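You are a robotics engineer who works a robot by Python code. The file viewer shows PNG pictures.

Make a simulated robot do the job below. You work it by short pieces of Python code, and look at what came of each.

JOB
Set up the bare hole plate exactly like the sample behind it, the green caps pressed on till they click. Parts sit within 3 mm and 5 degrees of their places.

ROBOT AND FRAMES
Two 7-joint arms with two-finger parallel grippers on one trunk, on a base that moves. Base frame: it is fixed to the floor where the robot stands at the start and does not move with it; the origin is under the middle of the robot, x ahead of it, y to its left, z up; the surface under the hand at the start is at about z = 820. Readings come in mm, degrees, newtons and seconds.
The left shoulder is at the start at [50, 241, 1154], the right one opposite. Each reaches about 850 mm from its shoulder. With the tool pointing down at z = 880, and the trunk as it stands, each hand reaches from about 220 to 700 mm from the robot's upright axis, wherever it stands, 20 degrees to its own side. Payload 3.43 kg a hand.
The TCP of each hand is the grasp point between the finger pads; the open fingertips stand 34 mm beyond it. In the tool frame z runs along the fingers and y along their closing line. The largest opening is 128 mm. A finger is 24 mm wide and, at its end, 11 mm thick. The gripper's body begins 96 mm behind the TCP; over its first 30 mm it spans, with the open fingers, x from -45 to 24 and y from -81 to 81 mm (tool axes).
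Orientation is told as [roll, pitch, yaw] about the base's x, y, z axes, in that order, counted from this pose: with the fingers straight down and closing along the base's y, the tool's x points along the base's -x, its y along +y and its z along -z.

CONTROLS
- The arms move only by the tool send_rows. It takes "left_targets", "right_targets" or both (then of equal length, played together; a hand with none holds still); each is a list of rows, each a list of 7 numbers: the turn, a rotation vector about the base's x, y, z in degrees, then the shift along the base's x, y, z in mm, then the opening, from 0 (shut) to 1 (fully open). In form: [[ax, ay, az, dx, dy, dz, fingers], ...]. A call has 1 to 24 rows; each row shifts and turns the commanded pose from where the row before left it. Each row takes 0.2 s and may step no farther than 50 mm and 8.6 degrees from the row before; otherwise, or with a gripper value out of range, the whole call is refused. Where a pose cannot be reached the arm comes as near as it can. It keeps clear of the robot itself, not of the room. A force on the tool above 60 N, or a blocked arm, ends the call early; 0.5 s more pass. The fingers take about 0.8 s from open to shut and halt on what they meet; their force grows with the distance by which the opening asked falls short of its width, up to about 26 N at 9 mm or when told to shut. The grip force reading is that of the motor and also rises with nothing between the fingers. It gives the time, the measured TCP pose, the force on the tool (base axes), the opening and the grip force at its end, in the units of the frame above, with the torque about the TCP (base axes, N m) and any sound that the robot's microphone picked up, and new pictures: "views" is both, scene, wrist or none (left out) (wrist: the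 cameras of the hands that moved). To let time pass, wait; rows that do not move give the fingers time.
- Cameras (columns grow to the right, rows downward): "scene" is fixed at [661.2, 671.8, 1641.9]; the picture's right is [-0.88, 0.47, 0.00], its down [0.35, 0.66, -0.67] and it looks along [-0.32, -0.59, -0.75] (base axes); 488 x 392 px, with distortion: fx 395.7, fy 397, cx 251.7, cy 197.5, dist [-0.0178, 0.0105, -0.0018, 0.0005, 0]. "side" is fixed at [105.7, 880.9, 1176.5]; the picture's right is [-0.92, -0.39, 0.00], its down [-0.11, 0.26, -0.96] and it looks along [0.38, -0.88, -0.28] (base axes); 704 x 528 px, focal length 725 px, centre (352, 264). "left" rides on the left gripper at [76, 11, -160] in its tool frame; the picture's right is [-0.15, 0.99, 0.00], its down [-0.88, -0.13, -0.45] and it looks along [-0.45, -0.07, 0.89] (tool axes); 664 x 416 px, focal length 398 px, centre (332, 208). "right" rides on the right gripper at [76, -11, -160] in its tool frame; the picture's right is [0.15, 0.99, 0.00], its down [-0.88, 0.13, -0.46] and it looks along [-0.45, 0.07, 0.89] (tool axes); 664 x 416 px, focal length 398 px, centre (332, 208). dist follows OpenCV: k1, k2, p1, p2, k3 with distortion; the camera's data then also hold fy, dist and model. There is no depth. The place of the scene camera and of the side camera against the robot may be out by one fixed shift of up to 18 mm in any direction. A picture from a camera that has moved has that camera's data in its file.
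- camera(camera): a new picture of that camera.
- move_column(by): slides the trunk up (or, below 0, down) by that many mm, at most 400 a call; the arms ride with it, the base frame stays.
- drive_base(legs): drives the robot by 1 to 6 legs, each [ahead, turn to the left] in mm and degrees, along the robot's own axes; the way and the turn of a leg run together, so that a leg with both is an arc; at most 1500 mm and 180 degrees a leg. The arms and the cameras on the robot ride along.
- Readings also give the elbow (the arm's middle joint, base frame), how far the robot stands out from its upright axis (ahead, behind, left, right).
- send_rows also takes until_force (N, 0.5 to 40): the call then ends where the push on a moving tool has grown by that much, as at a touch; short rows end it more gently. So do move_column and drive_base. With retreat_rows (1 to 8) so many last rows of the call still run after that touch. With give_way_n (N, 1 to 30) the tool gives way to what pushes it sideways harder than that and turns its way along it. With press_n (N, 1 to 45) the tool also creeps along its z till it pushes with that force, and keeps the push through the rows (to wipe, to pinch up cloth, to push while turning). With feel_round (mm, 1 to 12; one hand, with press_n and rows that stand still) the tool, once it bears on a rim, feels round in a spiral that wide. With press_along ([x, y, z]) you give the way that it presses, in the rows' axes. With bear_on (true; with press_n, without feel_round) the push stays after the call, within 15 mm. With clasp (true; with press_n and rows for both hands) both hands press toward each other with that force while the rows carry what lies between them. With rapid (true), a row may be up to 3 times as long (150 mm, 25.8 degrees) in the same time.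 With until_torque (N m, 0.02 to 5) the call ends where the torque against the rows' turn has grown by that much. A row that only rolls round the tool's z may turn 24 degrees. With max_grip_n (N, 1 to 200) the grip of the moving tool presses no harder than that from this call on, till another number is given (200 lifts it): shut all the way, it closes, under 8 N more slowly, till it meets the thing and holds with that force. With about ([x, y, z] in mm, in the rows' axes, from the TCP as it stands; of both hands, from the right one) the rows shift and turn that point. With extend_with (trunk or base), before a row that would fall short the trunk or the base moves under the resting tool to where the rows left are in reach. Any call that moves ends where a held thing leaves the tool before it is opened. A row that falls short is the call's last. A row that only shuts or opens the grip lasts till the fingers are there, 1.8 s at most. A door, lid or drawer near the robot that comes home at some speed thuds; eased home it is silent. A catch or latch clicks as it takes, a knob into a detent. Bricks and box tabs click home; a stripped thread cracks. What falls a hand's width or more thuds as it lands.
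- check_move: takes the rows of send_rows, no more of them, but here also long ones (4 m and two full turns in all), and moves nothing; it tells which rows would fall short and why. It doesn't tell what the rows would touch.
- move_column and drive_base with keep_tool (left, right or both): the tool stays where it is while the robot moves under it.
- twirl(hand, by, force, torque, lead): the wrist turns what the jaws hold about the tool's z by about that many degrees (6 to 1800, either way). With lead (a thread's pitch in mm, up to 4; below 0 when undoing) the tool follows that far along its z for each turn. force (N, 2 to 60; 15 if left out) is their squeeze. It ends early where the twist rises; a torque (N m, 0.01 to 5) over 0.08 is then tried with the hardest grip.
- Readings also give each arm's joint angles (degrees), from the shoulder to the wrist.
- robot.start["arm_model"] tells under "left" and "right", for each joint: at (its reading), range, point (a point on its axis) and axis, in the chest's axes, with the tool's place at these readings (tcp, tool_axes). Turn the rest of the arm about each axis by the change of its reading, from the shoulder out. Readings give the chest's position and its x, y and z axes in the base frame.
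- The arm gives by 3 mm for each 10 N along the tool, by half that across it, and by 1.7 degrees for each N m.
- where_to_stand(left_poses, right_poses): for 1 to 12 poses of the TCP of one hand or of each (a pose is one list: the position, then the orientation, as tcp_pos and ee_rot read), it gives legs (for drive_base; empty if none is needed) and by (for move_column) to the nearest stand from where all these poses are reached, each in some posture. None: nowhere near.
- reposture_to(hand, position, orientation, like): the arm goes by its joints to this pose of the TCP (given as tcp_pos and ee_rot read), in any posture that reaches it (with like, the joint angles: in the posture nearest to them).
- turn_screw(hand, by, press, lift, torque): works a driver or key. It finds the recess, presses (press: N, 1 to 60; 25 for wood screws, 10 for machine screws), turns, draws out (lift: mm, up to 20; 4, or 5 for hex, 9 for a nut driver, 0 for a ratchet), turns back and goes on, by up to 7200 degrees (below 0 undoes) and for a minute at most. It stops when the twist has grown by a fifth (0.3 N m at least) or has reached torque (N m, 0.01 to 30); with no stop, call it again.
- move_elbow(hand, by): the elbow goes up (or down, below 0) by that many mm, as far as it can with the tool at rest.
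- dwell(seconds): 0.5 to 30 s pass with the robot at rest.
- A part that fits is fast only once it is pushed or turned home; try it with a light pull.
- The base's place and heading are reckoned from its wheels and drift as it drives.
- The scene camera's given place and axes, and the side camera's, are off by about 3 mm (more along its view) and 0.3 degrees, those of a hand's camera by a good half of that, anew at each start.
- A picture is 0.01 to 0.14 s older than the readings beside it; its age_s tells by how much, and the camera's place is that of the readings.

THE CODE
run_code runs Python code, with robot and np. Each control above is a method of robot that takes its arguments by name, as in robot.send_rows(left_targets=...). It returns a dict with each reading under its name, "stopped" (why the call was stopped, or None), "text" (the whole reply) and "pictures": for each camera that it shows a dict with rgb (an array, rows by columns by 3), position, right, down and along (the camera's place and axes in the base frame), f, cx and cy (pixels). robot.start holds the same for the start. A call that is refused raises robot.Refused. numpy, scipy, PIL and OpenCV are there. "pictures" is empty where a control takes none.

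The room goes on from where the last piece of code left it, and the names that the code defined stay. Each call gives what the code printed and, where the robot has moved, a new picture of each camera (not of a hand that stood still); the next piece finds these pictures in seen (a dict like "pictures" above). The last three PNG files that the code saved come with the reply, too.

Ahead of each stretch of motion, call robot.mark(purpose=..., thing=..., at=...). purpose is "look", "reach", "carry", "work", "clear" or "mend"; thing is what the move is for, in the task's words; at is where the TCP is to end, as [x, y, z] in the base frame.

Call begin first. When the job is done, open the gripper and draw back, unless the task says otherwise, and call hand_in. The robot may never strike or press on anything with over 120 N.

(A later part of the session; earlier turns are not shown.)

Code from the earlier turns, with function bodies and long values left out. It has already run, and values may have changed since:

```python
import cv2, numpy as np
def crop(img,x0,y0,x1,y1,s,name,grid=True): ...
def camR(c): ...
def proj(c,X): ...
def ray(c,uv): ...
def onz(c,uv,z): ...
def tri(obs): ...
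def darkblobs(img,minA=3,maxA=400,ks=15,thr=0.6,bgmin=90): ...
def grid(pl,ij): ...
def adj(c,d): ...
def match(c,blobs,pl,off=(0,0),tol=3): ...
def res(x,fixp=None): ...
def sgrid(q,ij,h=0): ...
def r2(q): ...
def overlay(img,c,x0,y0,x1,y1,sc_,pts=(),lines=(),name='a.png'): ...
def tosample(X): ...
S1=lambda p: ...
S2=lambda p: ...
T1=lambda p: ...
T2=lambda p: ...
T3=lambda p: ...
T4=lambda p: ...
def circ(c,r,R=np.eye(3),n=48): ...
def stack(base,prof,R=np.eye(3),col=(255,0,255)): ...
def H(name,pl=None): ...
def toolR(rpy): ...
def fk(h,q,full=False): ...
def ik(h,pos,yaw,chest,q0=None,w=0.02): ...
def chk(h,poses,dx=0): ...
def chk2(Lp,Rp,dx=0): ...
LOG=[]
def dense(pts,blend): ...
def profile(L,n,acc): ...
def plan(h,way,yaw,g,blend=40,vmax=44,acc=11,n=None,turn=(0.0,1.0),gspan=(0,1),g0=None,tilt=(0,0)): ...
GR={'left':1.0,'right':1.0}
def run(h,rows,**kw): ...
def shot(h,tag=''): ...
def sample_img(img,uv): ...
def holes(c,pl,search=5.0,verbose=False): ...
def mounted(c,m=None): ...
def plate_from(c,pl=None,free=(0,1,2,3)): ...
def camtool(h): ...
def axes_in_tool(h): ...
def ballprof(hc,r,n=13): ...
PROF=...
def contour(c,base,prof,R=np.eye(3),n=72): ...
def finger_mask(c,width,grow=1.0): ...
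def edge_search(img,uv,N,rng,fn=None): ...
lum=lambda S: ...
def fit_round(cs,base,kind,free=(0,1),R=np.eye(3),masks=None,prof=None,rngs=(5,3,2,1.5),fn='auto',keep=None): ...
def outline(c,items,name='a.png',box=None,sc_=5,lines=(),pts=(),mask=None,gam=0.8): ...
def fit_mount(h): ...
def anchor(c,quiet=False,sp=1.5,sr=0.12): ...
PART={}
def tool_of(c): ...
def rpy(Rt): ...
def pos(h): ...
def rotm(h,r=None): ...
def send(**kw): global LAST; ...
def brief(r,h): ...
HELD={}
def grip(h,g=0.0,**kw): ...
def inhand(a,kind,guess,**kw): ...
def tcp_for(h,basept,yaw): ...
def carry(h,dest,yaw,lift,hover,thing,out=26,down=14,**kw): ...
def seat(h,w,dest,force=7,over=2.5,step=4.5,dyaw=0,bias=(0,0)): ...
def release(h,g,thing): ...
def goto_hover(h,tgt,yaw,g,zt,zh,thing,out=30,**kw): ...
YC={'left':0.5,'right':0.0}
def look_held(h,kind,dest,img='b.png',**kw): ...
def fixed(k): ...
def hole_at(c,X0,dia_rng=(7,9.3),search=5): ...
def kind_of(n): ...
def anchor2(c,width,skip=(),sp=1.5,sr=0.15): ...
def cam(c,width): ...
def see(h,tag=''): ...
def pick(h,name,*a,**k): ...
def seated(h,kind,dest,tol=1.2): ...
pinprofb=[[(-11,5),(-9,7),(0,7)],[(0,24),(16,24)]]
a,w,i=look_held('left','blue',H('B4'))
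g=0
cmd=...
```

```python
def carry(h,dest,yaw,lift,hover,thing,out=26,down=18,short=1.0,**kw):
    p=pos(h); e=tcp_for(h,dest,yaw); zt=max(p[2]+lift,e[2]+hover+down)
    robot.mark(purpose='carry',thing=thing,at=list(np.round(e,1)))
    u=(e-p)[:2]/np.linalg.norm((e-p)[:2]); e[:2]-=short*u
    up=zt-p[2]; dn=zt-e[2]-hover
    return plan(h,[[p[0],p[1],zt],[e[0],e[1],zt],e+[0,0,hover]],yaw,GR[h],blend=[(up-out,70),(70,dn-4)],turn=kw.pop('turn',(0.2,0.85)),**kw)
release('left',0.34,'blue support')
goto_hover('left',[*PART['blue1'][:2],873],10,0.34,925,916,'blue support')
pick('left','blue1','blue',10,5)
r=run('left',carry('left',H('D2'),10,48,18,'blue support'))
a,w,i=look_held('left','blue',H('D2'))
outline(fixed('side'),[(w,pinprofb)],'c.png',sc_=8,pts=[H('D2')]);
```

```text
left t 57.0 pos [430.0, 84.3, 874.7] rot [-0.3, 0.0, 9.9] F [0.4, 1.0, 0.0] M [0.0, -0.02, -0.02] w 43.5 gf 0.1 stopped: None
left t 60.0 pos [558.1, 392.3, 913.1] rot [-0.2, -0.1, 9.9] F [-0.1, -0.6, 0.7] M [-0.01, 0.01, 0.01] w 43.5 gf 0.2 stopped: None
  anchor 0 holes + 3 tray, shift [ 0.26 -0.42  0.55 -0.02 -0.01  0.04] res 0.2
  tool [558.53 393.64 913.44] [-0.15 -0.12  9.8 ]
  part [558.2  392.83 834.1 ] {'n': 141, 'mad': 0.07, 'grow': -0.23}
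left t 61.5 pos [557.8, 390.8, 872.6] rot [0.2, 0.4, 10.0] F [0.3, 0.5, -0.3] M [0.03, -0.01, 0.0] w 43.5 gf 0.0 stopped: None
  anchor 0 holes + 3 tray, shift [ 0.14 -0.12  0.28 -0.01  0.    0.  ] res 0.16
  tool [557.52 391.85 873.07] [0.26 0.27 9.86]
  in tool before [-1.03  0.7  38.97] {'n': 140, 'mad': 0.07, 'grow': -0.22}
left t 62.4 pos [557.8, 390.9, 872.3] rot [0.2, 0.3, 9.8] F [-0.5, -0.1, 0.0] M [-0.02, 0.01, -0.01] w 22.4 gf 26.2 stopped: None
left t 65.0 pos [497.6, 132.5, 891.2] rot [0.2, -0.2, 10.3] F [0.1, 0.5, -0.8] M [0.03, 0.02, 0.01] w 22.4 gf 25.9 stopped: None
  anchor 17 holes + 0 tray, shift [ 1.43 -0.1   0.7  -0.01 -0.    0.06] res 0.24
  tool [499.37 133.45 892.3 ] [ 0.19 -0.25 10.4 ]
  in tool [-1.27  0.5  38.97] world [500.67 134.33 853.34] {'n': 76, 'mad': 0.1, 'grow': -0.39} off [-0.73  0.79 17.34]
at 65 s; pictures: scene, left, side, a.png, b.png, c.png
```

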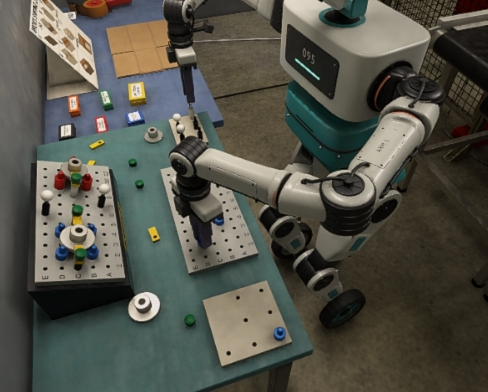

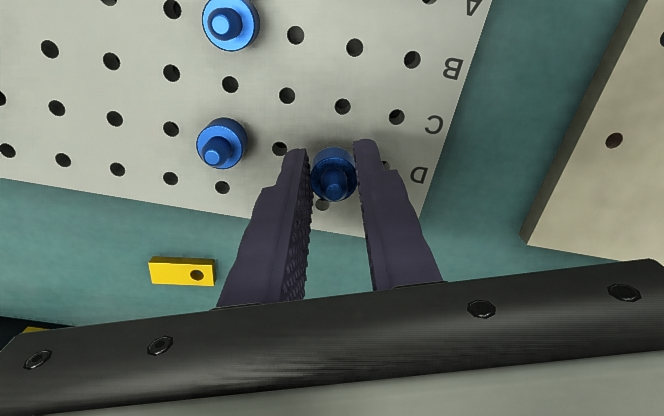

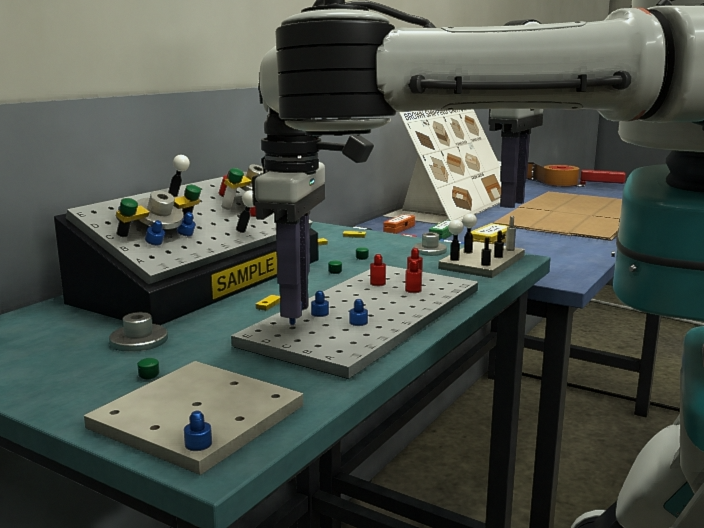

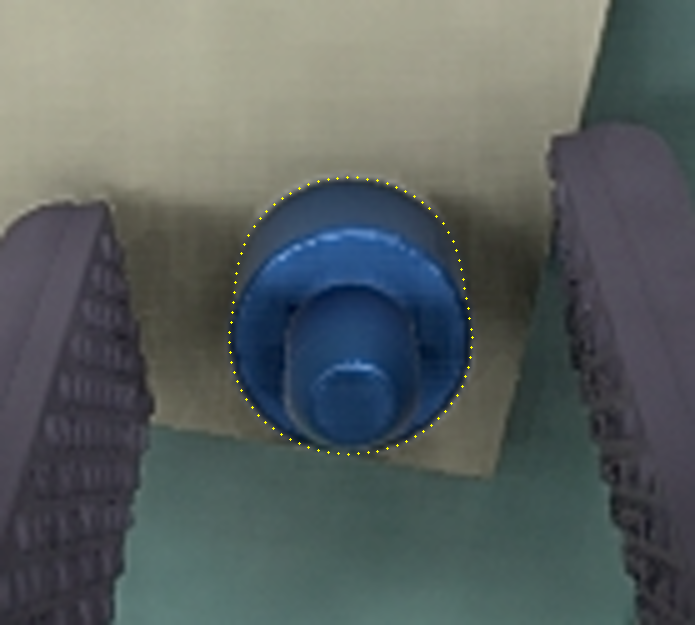

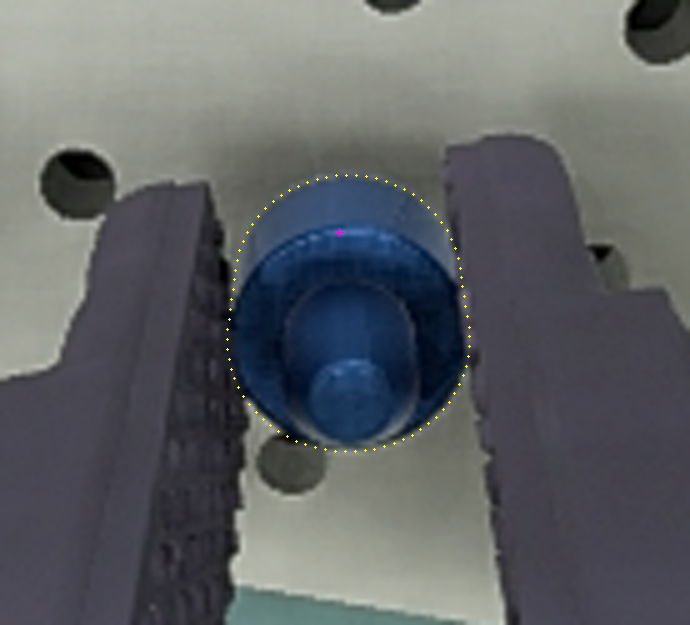

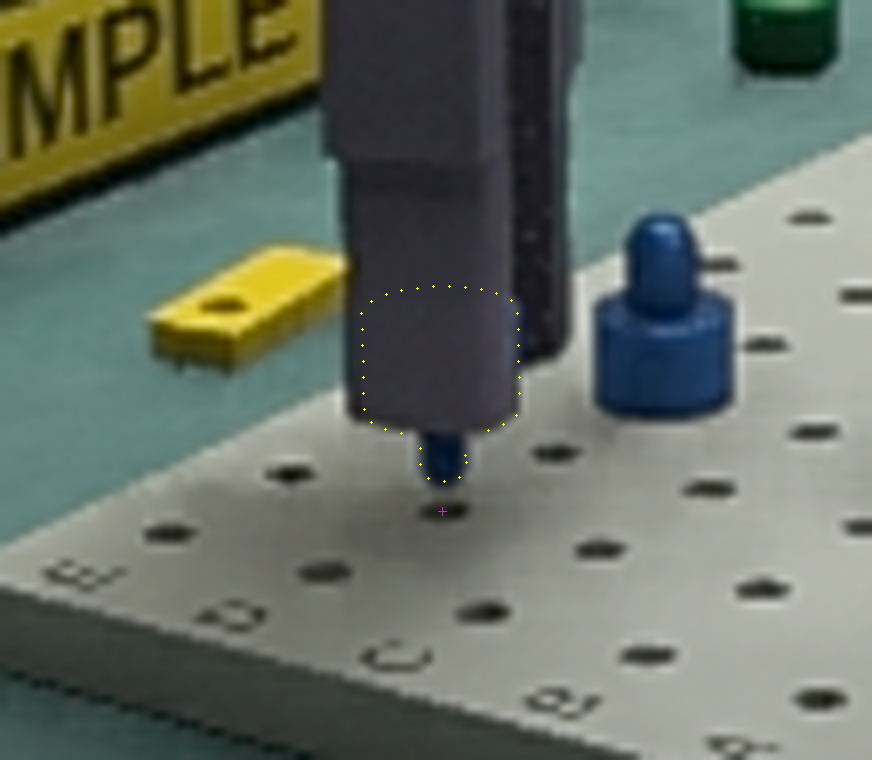

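```python
a_D2=a
seat('left',w,H('D2'),bias=(-0.2,0.1))
assert seated('left','blue',H('D2'))
release('left',0.34,'blue support')
goto_hover('left',[*PART['blue3'][:2],873],10,0.34,925,916,'blue support')
pick('left','blue3','blue',10,5)
r=run('left',carry('left',H('B2'),10,46,18,'blue support'))
a,w,i=look_held('left','blue',H('B2'))
outline(fixed('side'),[(w,pinprofb)],'c.png',sc_=8,pts=[H('B2')]);
```

```text
correct [  0.53  -0.69 -17.34] dyaw 0
left t 66.4 pos [500.4, 132.7, 874.0] rot [0.3, -0.1, 10.4] F [-2.7, 1.7, 5.0] M [0.03, 0.13, 0.01] w 22.4 gf 26.1 stopped: None
  anchor 17 holes + 0 tray, shift [ 1.05 -0.81  0.54  0.07  0.04 -0.03] res 0.28
  tool [500.86 132.46 874.84] [ 0.29 -0.12 10.42]
  in tool [-1.13  0.6  38.97] world [501.9  133.46 835.88] {'n': 67, 'mad': 0.09, 'grow': -0.19} off [ 0.5  -0.09 -0.12]
  SEATED
left t 67.6 pos [500.2, 132.7, 874.0] rot [0.2, -0.2, 10.4] F [0.4, -1.2, -0.1] M [0.05, -0.03, -0.03] w 43.4 gf 0.0 stopped: None
left t 70.1 pos [450.5, 410.9, 913.9] rot [-0.3, 0.0, 9.9] F [-0.1, -0.3, 0.3] M [0.01, 0.01, 0.02] w 43.4 gf 0.1 stopped: None
  anchor 0 holes + 6 tray, shift [ 0.35 -1.2   1.15 -0.05 -0.06  0.08] res 0.21
  tool [452.24 411.35 913.84] [-0.45 -0.15  9.89]
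  part [449.58 410.29 834.1 ] {'n': 141, 'mad': 0.06, 'grow': -0.23}
left t 71.4 pos [446.0, 408.9, 872.6] rot [-0.2, 0.0, 9.9] F [1.1, -0.4, 0.4] M [-0.01, 0.0, 0.0] w 43.4 gf 0.2 stopped: None
  anchor 0 holes + 5 tray, shift [-0.12  0.85  0.24  0.02 -0.01  0.05] res 0.22
  tool [447.12 409.64 873.32] [-0.25 -0.1   9.97]
  in tool before [-2.44  0.35 39.22] {'n': 141, 'mad': 0.06, 'grow': -0.24}
left t 72.6 pos [446.1, 408.8, 872.8] rot [-0.1, 0.3, 9.9] F [0.6, 0.2, 0.4] M [0.01, 0.03, -0.05] w 22.4 gf 26.3 stopped: None
left t 75.2 pos [439.1, 141.0, 893.1] rot [0.3, 0.2, 10.1] F [0.1, 0.9, 0.4] M [-0.03, 0.0, 0.03] w 22.4 gf 25.9 stopped: None
  anchor 22 holes + 0 tray, shift [-0.06 -0.7   0.07 -0.01  0.09  0.01] res 0.31
  tool [440.37 140.64 893.14] [ 0.3   0.14 10.01]
  in tool [-2.41  0.57 39.22] world [442.52 141.81 853.91] {'n': 65, 'mad': 0.08, 'grow': -0.46} off [ 0.36 -1.23 17.91]
at 75 s; pictures: scene, left, side, a.png, b.png, c.png
```

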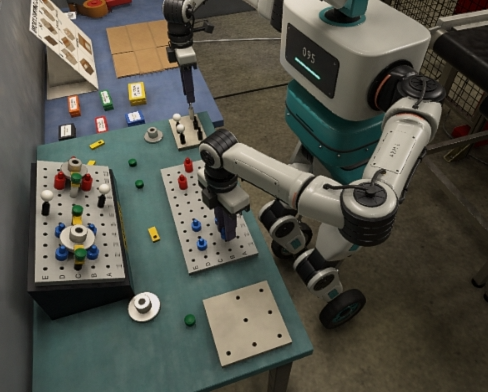

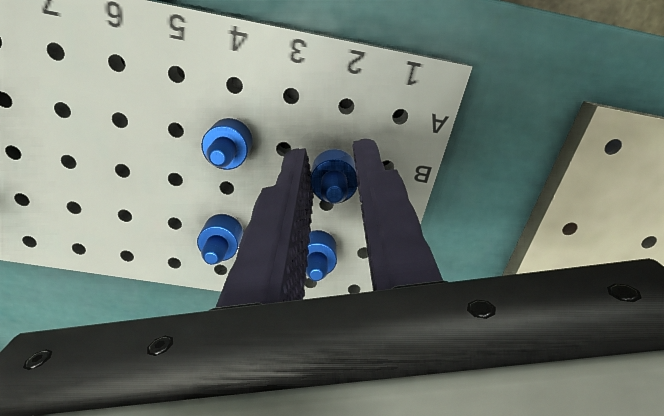

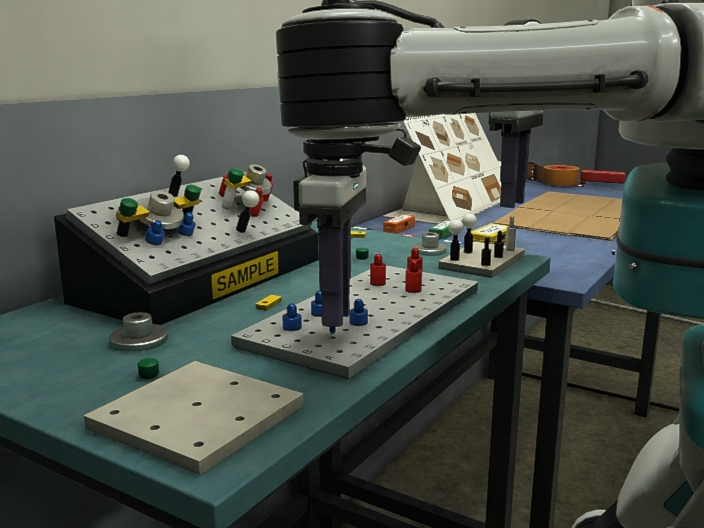

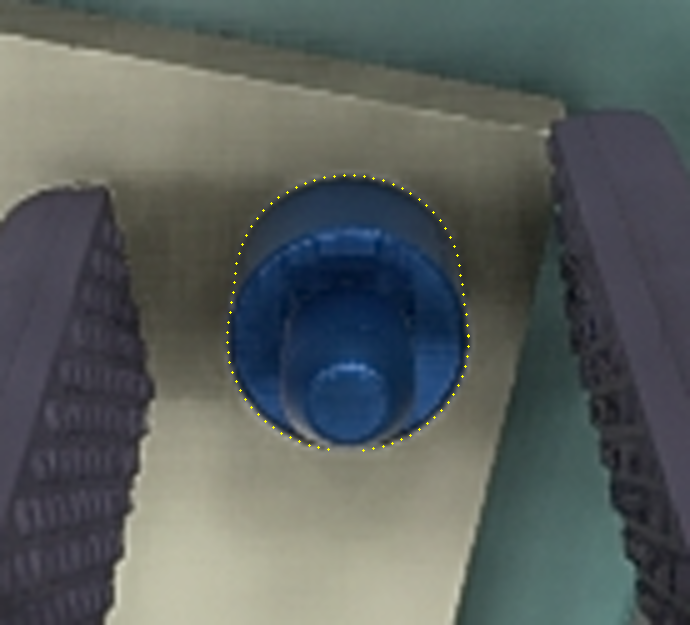

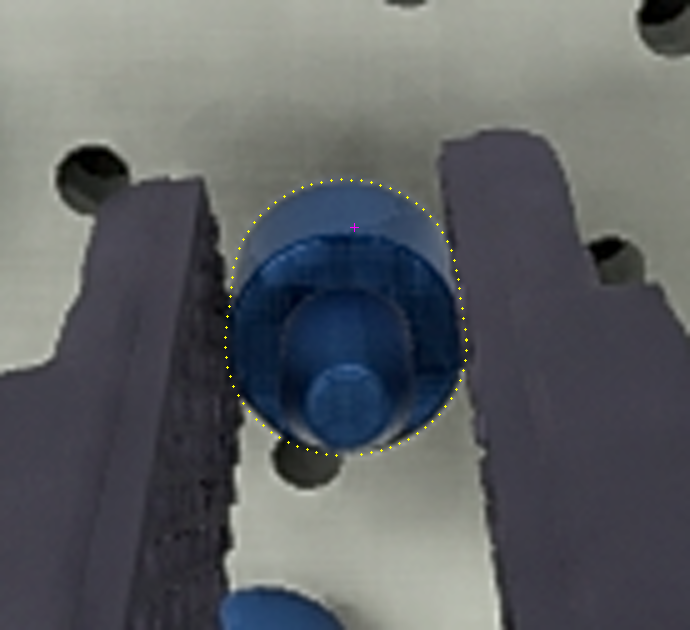

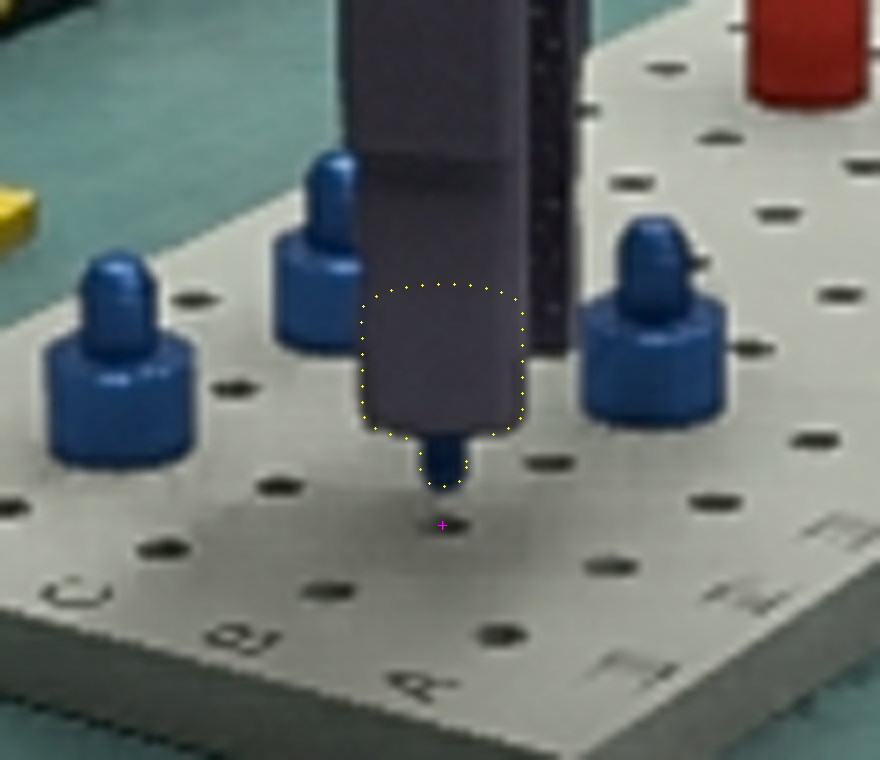

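```python
seat('left',w,H('B2'),bias=(0,-0.55))
assert seated('left','blue',H('B2'))
chk2([(520,340,960,50)],[(328,-348,950,-9),(328,-348,885,-9),(443,-39,960,-9),(443,-39,885,-9),(336,-296,880,-9),(457,50,950,-9),(457,50,880,-9),(467,-333,868,-9),(435,-91,900,-9),(345,-241,880,-9),(345,-241,950,-9)],0)
chk2([(605,340,960,50)],[(430,-241,950,-9),(476,168,950,-9),(476,168,880,-9),(399,-250,950,-9),(399,-250,878,-9),(390,-304,878,-9),(389,0,878,-9),(512,10,878,-9)],85)
```

```text
correct [ -0.36   0.68 -17.91] dyaw 0
left t 76.4 pos [438.3, 142.9, 875.5] rot [-0.1, 0.1, 9.9] F [0.6, -1.4, 6.4] M [-0.03, 0.03, 0.0] w 22.4 gf 25.3 stopped: None
  anchor 20 holes + 0 tray, shift [ 1.24 -0.4  -0.13  0.02  0.04  0.03] res 0.25
  tool [440.11 142.38 875.58] [0.07 0.06 9.9 ]
  in tool [-2.36  0.64 39.22] world [442.27 143.46 836.36] {'n': 69, 'mad': 0.11, 'grow': -0.3} off [0.11 0.42 0.36]
  SEATED
every row is in reach
every row is in reach
at 76 s; pictures: scene, left, side
```

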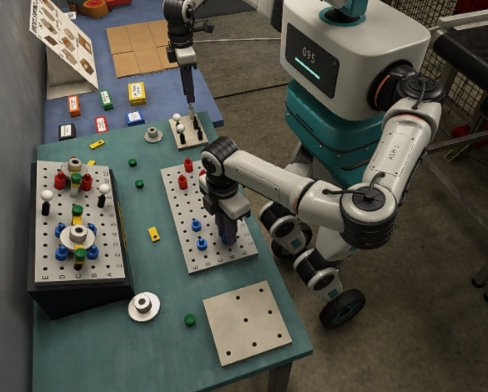

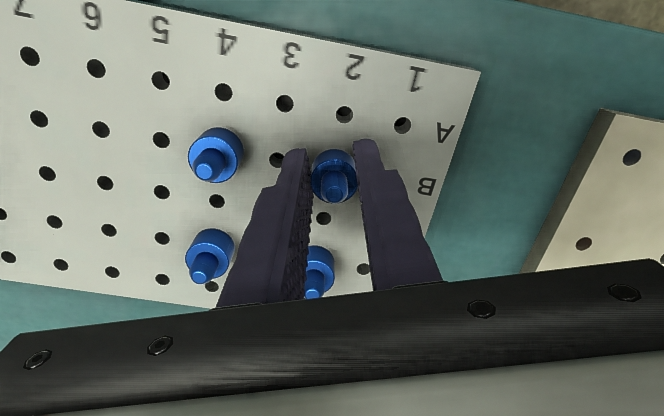

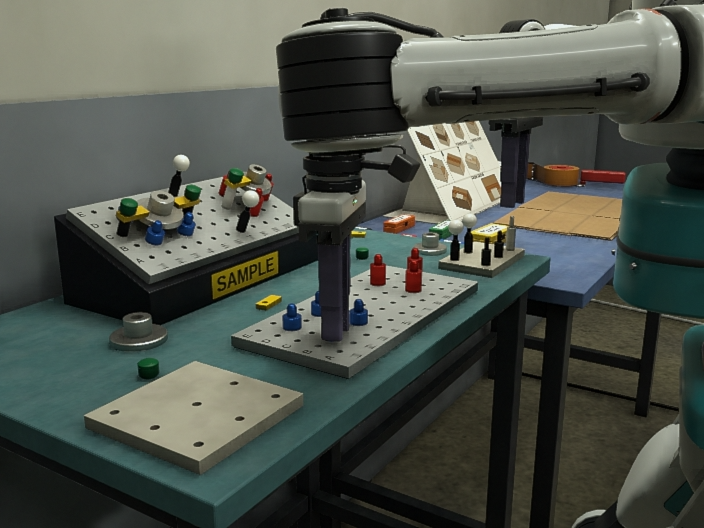

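```python
release('left',0.34,'blue support')
p=pos('left'); robot.mark(purpose='clear',thing='blue support',at=[545,325,950])
run('left',plan('left',[[p[0],p[1],950],[545,325,950]],65,0.42,blend=[(40,80)],turn=(0.25,1.0),gspan=(0.3,0.9)))
a=see('left','wait'); aL_wait=a
robot.mark(purpose='reach',thing='grey post',at=[327.5,-350,878])
pick('right','grey','grey',-9.1,10)
a=see('right','grip grey'); t,w,i,U=inhand(a,'grey',HELD['right']); print('in tool',t,'world',w,i)
outline(a,[(w,'grey',U)],'b.png',mask=a['mask'],sc_=7);
```

```text
left t 77.6 pos [438.2, 143.0, 875.4] rot [-0.1, 0.1, 9.9] F [-0.8, 1.0, 0.3] M [0.01, -0.01, 0.0] w 43.7 gf 0.1 stopped: None
left t 80.6 pos [543.7, 325.0, 945.4] rot [0.5, 0.4, 65.1] F [-0.2, -0.7, -0.4] M [0.0, 0.03, 0.01] w 53.7 gf 0.1 stopped: None
  anchor 0 holes + 5 tray, shift [-0.8   0.82 -0.58  0.01  0.02  0.03] res 0.15
  tool [544.5  327.92 947.07] [ 0.55  0.19 65.15]
  anchor 6 holes + 4 tray, shift [-0.16 -0.1   1.19  0.04  0.   -0.04] res 0.36
  tool [ 329.65 -347.68  947.7 ] [ 0.1   0.15 -8.78]
  part [ 327.54 -350.05  834.1 ] {'n': 105, 'mad': 0.14, 'grow': 0.71}
right t 82.5 pos [327.2, -350.2, 878.1] rot [0.0, 0.1, -9.2] F [0.0, -0.4, 0.2] M [-0.02, 0.02, 0.01] w 34.3 gf 0.0 stopped: None
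  anchor 0 holes + 4 tray, shift [ 0.19  0.24 -0.33  0.02 -0.09  0.08] res 0.61
  tool [ 327.84 -350.54  877.06] [ 0.08  0.02 -9.21]
  in tool before [ 0.39  0.34 42.96] {'n': 142, 'mad': 0.23, 'grow': 0.95}
right t 83.2 pos [327.2, -350.1, 878.0] rot [0.0, 0.1, -9.2] F [-0.2, -0.4, -0.8] M [0.02, -0.03, 0.02] w 15.0 gf 26.1 stopped: None
  anchor 0 holes + 3 tray, shift [ 0.01  0.09  0.27  0.01 -0.07  0.04] res 0.56
  tool [ 327.71 -350.71  877.53] [ 0.09  0.05 -9.26]
in tool [ 0.67  0.06 42.96] world [ 327.03 -350.46  834.57] {'n': 50, 'mad': 0.09, 'grow': 0.73}
at 83 s; pictures: scene, right, left, side, a.png, b.png
```

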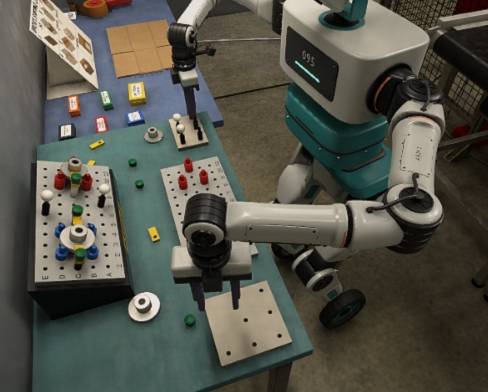

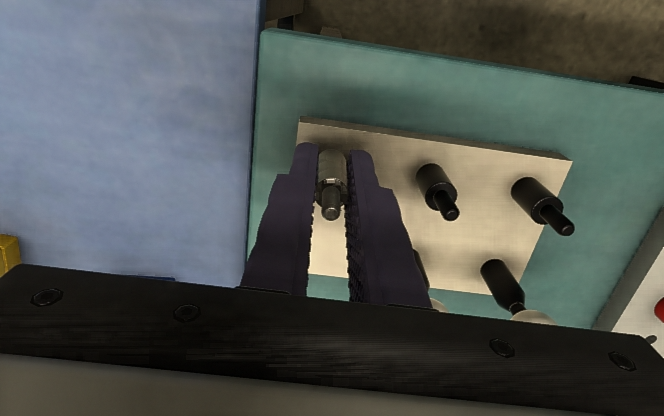

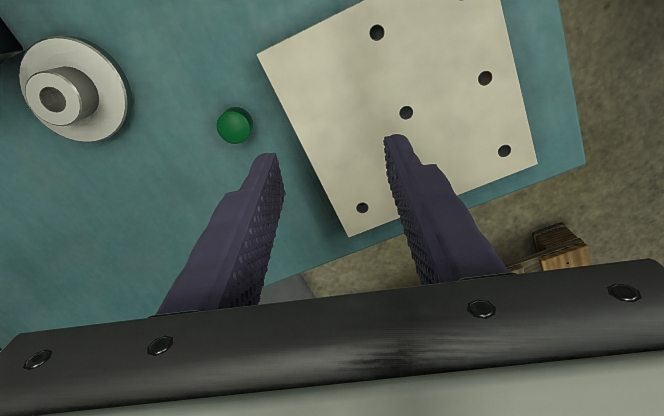

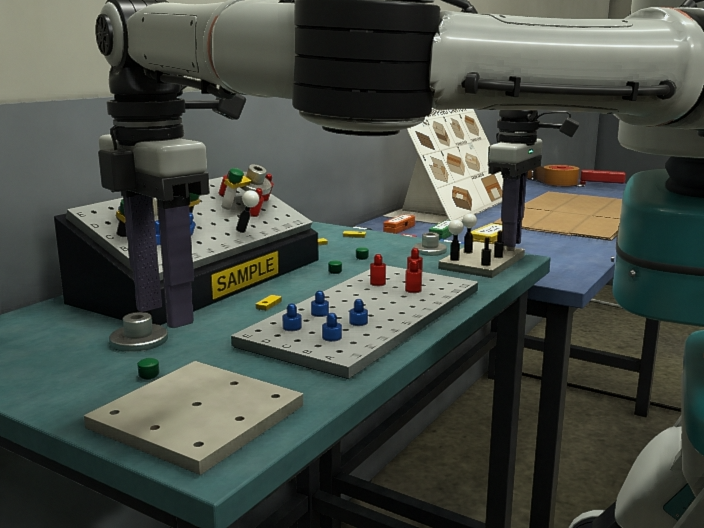

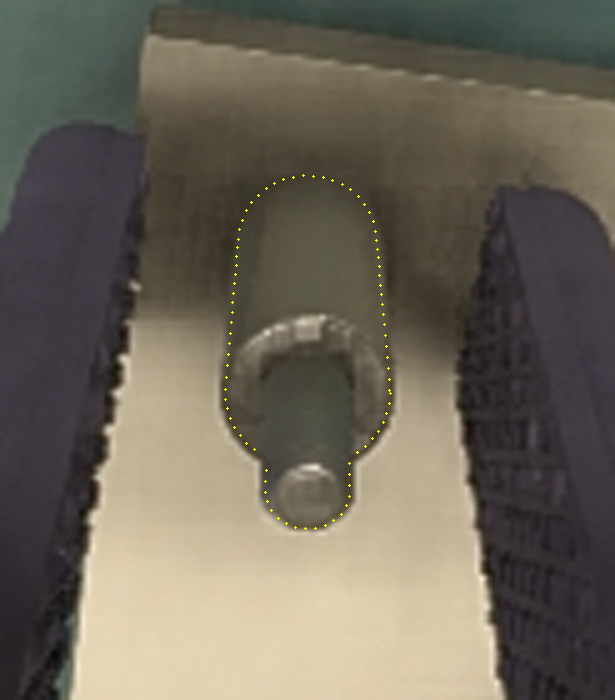

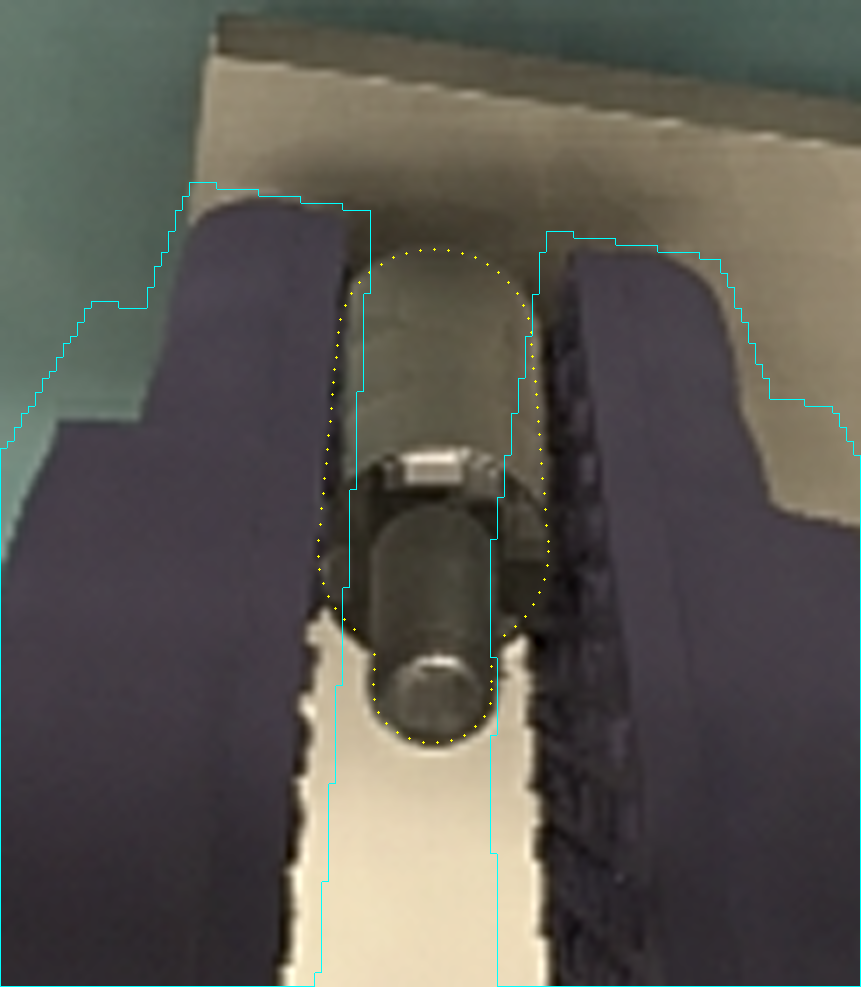

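```python
PROF['grey']=[[(0,15.7),(39,15.7)],[(39,7.6),(58,7.6)]]; PROF['black']=[[(0,15.7),(25,15.7)],[(25,7.6),(44,7.6)]]
PROF['ball']=[[(0,15.7),(28,15.7),(34,7.4)],[(34,7.4),(46,7.4)],ballprof(56,12)]
HELD['right']=t
r=run('right',carry('right',H('C8'),-9.1,84,18,'grey post'))
a,w,i=look_held('right','grey',H('C8'))
pp=lambda hh:[[(-12,5),(-10,7),(0,7)],[(0,16),(hh,16)]]
outline(fixed('side'),[(w,pp(39))],'c.png',sc_=9,pts=[H('C8')]);
```

```text
right t 86.3 pos [441.7, -39.7, 896.8] rot [-0.2, -0.1, -8.9] F [-0.5, 0.0, -1.0] M [-0.02, 0.02, -0.01] w 15.0 gf 26.6 stopped: None
  anchor 32 holes + 0 tray, shift [ 0.34  0.95 -0.38 -0.05  0.   -0.08] res 1.92
  tool [442.51 -38.41 897.01] [-0.06 -0.15 -8.85]
  in tool [ 0.66  0.07 42.96] world [441.98 -38.29 854.04] {'n': 54, 'mad': 0.11, 'grow': 0.08} off [-1.33  1.15 18.04]
at 86 s; pictures: scene, right, side, b.png, c.png
```

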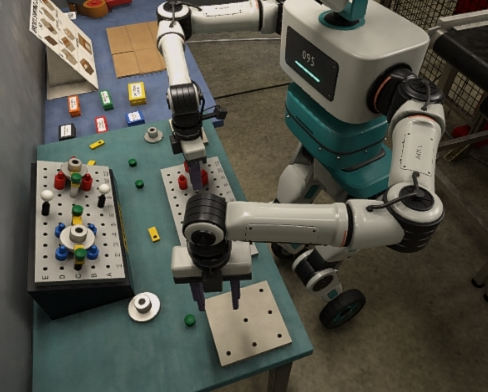

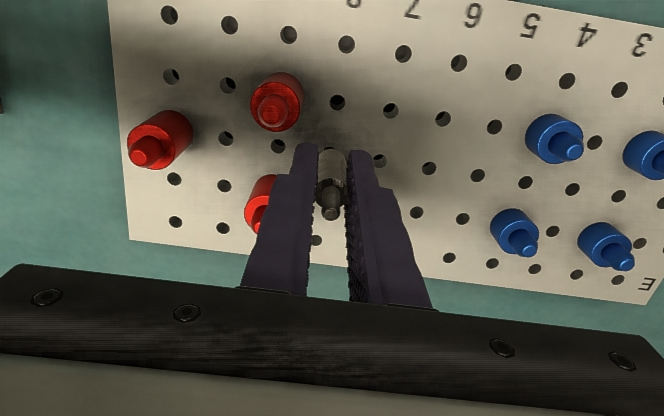

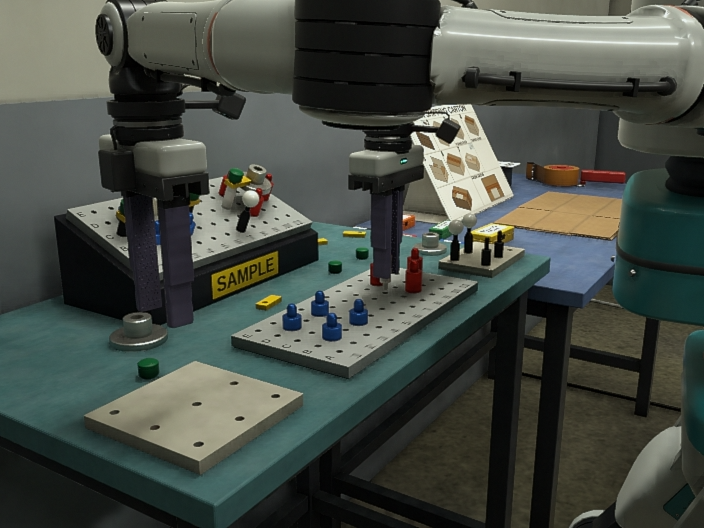

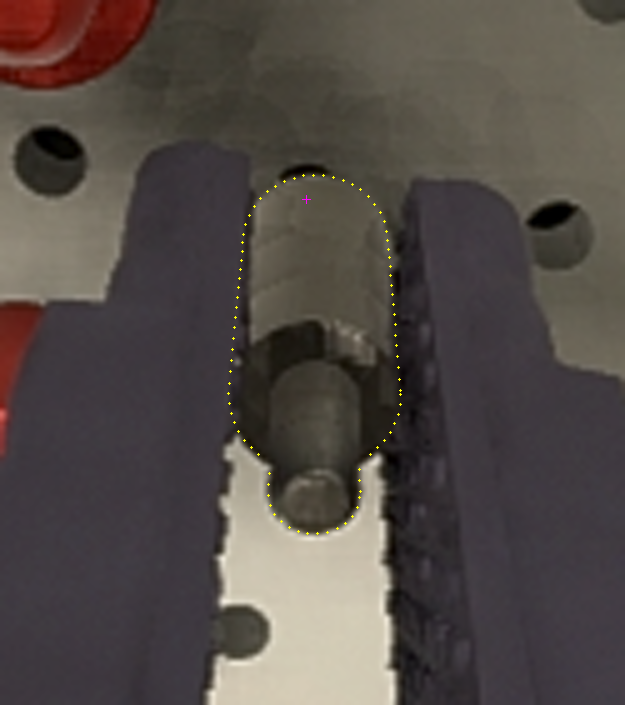

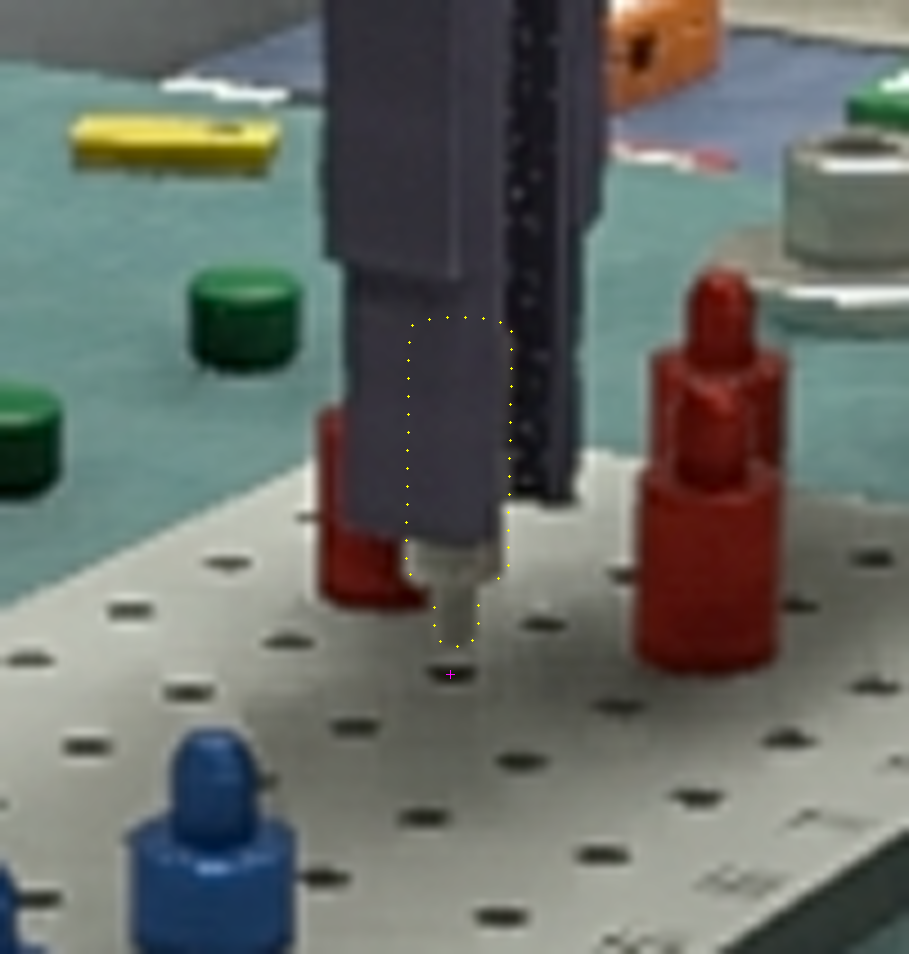

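```python
seat('right',w,H('C8'),bias=(-0.15,0.4))
ok=seated('right','grey',H('C8'))
```

```text
correct [  1.18  -0.75 -18.04] dyaw 0
right t 87.6 pos [444.8, -39.0, 879.6] rot [-0.1, -0.1, -8.9] F [0.4, -0.4, 5.2] M [-0.07, 0.06, 0.0] w 15.0 gf 25.8 stopped: None
  anchor 30 holes + 0 tray, shift [-0.54  0.7   0.1  -0.03 -0.03 -0.03] res 1.37
  tool [443.75 -39.98 879.45] [-0.03 -0.19 -8.86]
  in tool [ 0.65  0.09 42.96] world [443.26 -39.84 836.48] {'n': 51, 'mad': 0.11, 'grow': 0.04} off [-0.06 -0.4   0.48]
  SEATED
at 88 s; pictures: scene, right, side
```

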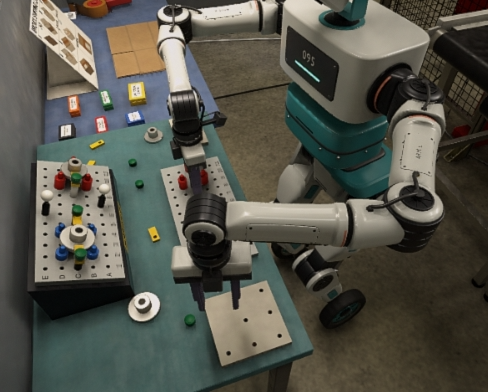

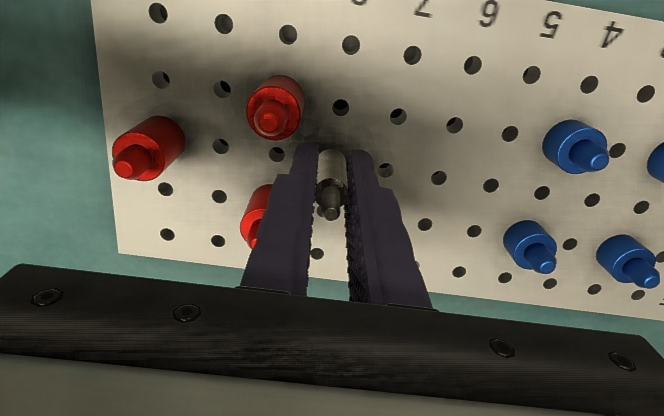

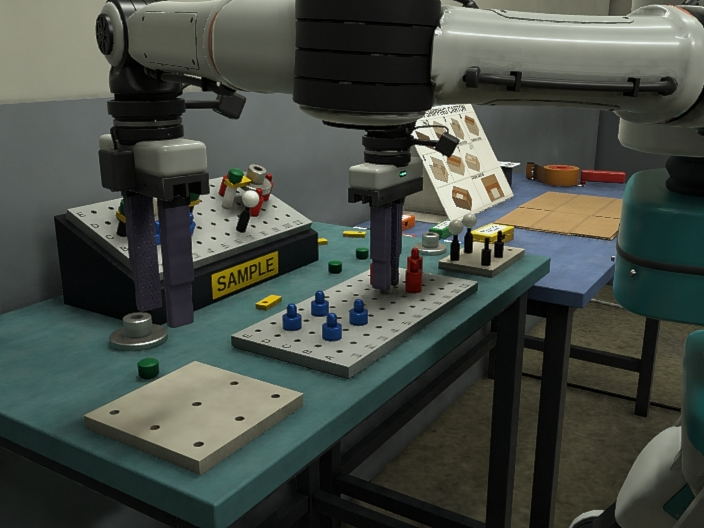

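```python
YC['right']=0.07
release('right',0.25,'grey post')
goto_hover('right',[*PART['black1'][:2],875],-9.1,0.27,956,930,'black post',out=55)
pick('right','black1','black',-9.1,7)
r=run('right',carry('right',H('C5'),-9.1,80,18,'black post'))
a,w,i=look_held('right','black',H('C5'))
outline(fixed('side'),[(w,pp(25))],'c.png',sc_=9,pts=[H('C5')]);
```

```text
right t 88.6 pos [444.9, -39.0, 879.5] rot [-0.2, 0.0, -8.9] F [-0.7, -0.2, 0.0] M [-0.01, 0.01, 0.02] w 31.8 gf 0.0 stopped: None
right t 91.4 pos [345.4, -242.2, 928.0] rot [-0.2, 0.5, -9.5] F [-0.2, -0.4, 0.4] M [-0.01, 0.01, 0.01] w 34.8 gf 0.1 stopped: None
  anchor 14 holes + 0 tray, shift [-0.16  1.21 -0.99  0.04  0.07  0.04] res 0.29
  tool [ 347.   -242.45  928.08] [-0.13  0.46 -9.36]
  part [ 345.09 -241.45  834.1 ] {'n': 95, 'mad': 0.14, 'grow': -0.0}
right t 92.8 pos [343.4, -241.2, 874.4] rot [0.1, 0.0, -9.1] F [-0.1, -0.1, -0.4] M [-0.02, 0.01, 0.02] w 34.8 gf 0.0 stopped: None
  anchor 7 holes + 4 tray, shift [ 0.29 -0.26 -0.33 -0.08  0.   -0.13] res 0.39
  tool [ 345.32 -241.2   874.73] [ 0.16 -0.03 -9.1 ]
  in tool before [ 0.22 -0.43 40.63] {'n': 109, 'mad': 0.16, 'grow': 0.02}
right t 93.6 pos [344.9, -241.2, 875.6] rot [-0.1, -0.5, -9.1] F [-0.3, 0.6, 1.5] M [0.0, -0.05, -0.03] w 14.6 gf 25.8 stopped: None
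right t 96.6 pos [456.1, 47.3, 895.4] rot [-0.1, -0.2, -9.2] F [0.2, 0.4, -0.2] M [0.0, -0.03, -0.01] w 14.6 gf 26.4 stopped: None
  anchor 30 holes + 0 tray, shift [-0.07 -0.53  1.03  0.08 -0.04  0.07] res 1.32
  tool [455.52  47.53 895.22] [ 0.05 -0.29 -9.1 ]
  in tool [ 0.64 -0.01 40.63] world [455.09  47.62 854.59] {'n': 37, 'mad': 0.18, 'grow': 0.05} off [-2.45 -1.8  18.59]
at 97 s; pictures: scene, right, side, a.png, b.png, c.png
```

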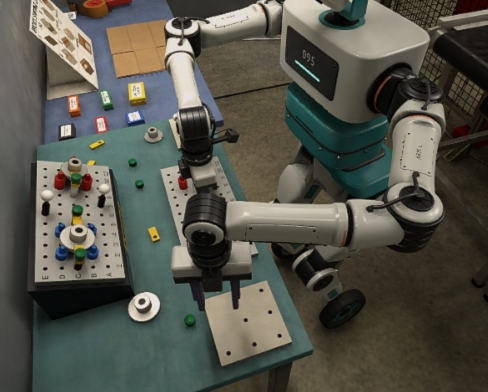

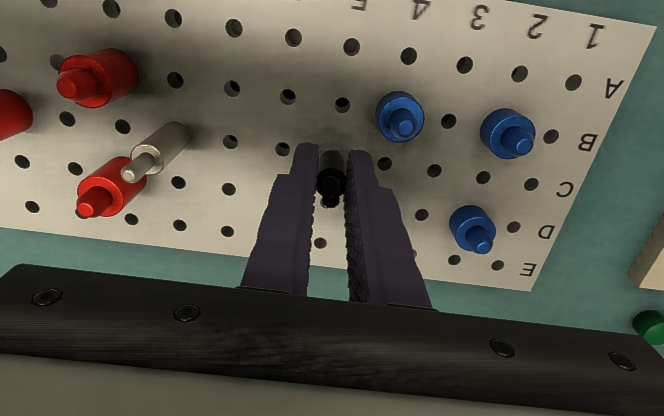

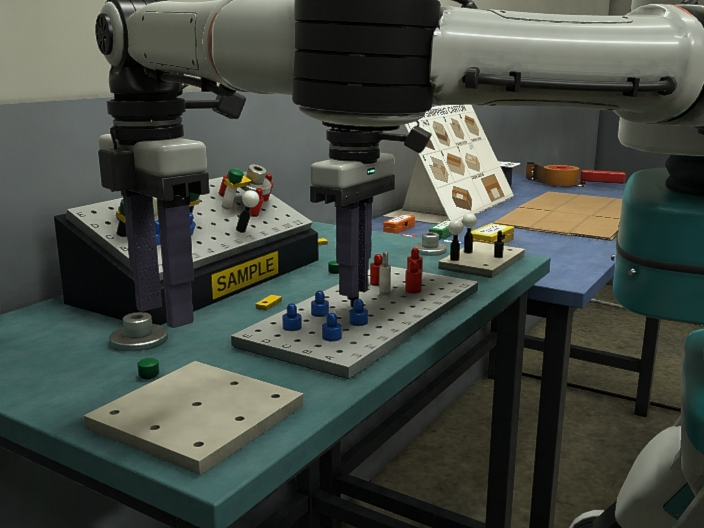

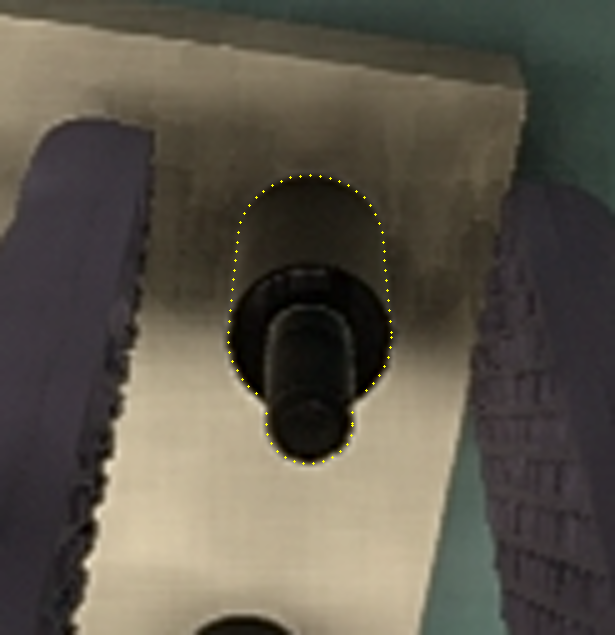

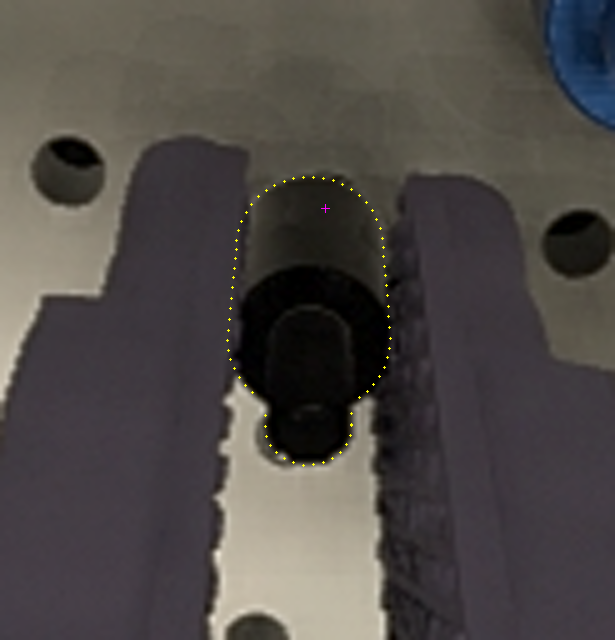

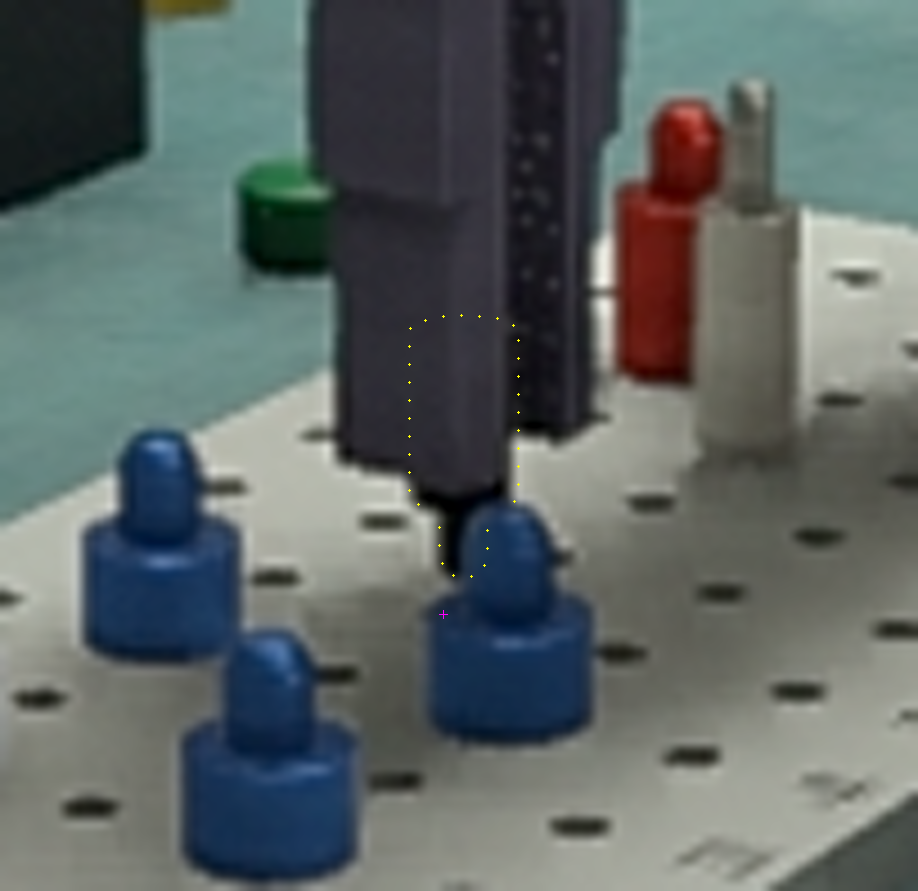

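```python
seat('right',w,H('C5'),step=4.0)
ok=seated('right','black',H('C5'))
```

```text
correct [  2.45   1.8  -18.59] dyaw 0
right t 98.6 pos [458.8, 50.0, 877.9] rot [-0.2, -0.1, -9.3] F [-0.4, -2.3, 1.9] M [-0.07, 0.03, -0.02] w 14.6 gf 25.4 stopped: stopped in row 6 (right hand): the force on the tool changed by as much as was asked; the commanded pose now lies on the row's line, as far along as the tool got
    stopped in row 6 (right hand): the force on the tool changed by as much as was asked; the commanded pose now lies on the row's line, as far along as the tool got
  anchor 29 holes + 0 tray, shift [-0.45  0.53  0.68 -0.04  0.02  0.01] res 1.18
  tool [458.43  49.77 877.62] [-0.18 -0.21 -9.12]
  in tool [ 0.69  0.04 40.63] world [457.89  49.77 836.99] {'n': 45, 'mad': 0.12, 'grow': 0.03} off [0.34 0.35 0.99]
  SEATED
at 99 s; pictures: scene, right, side
```

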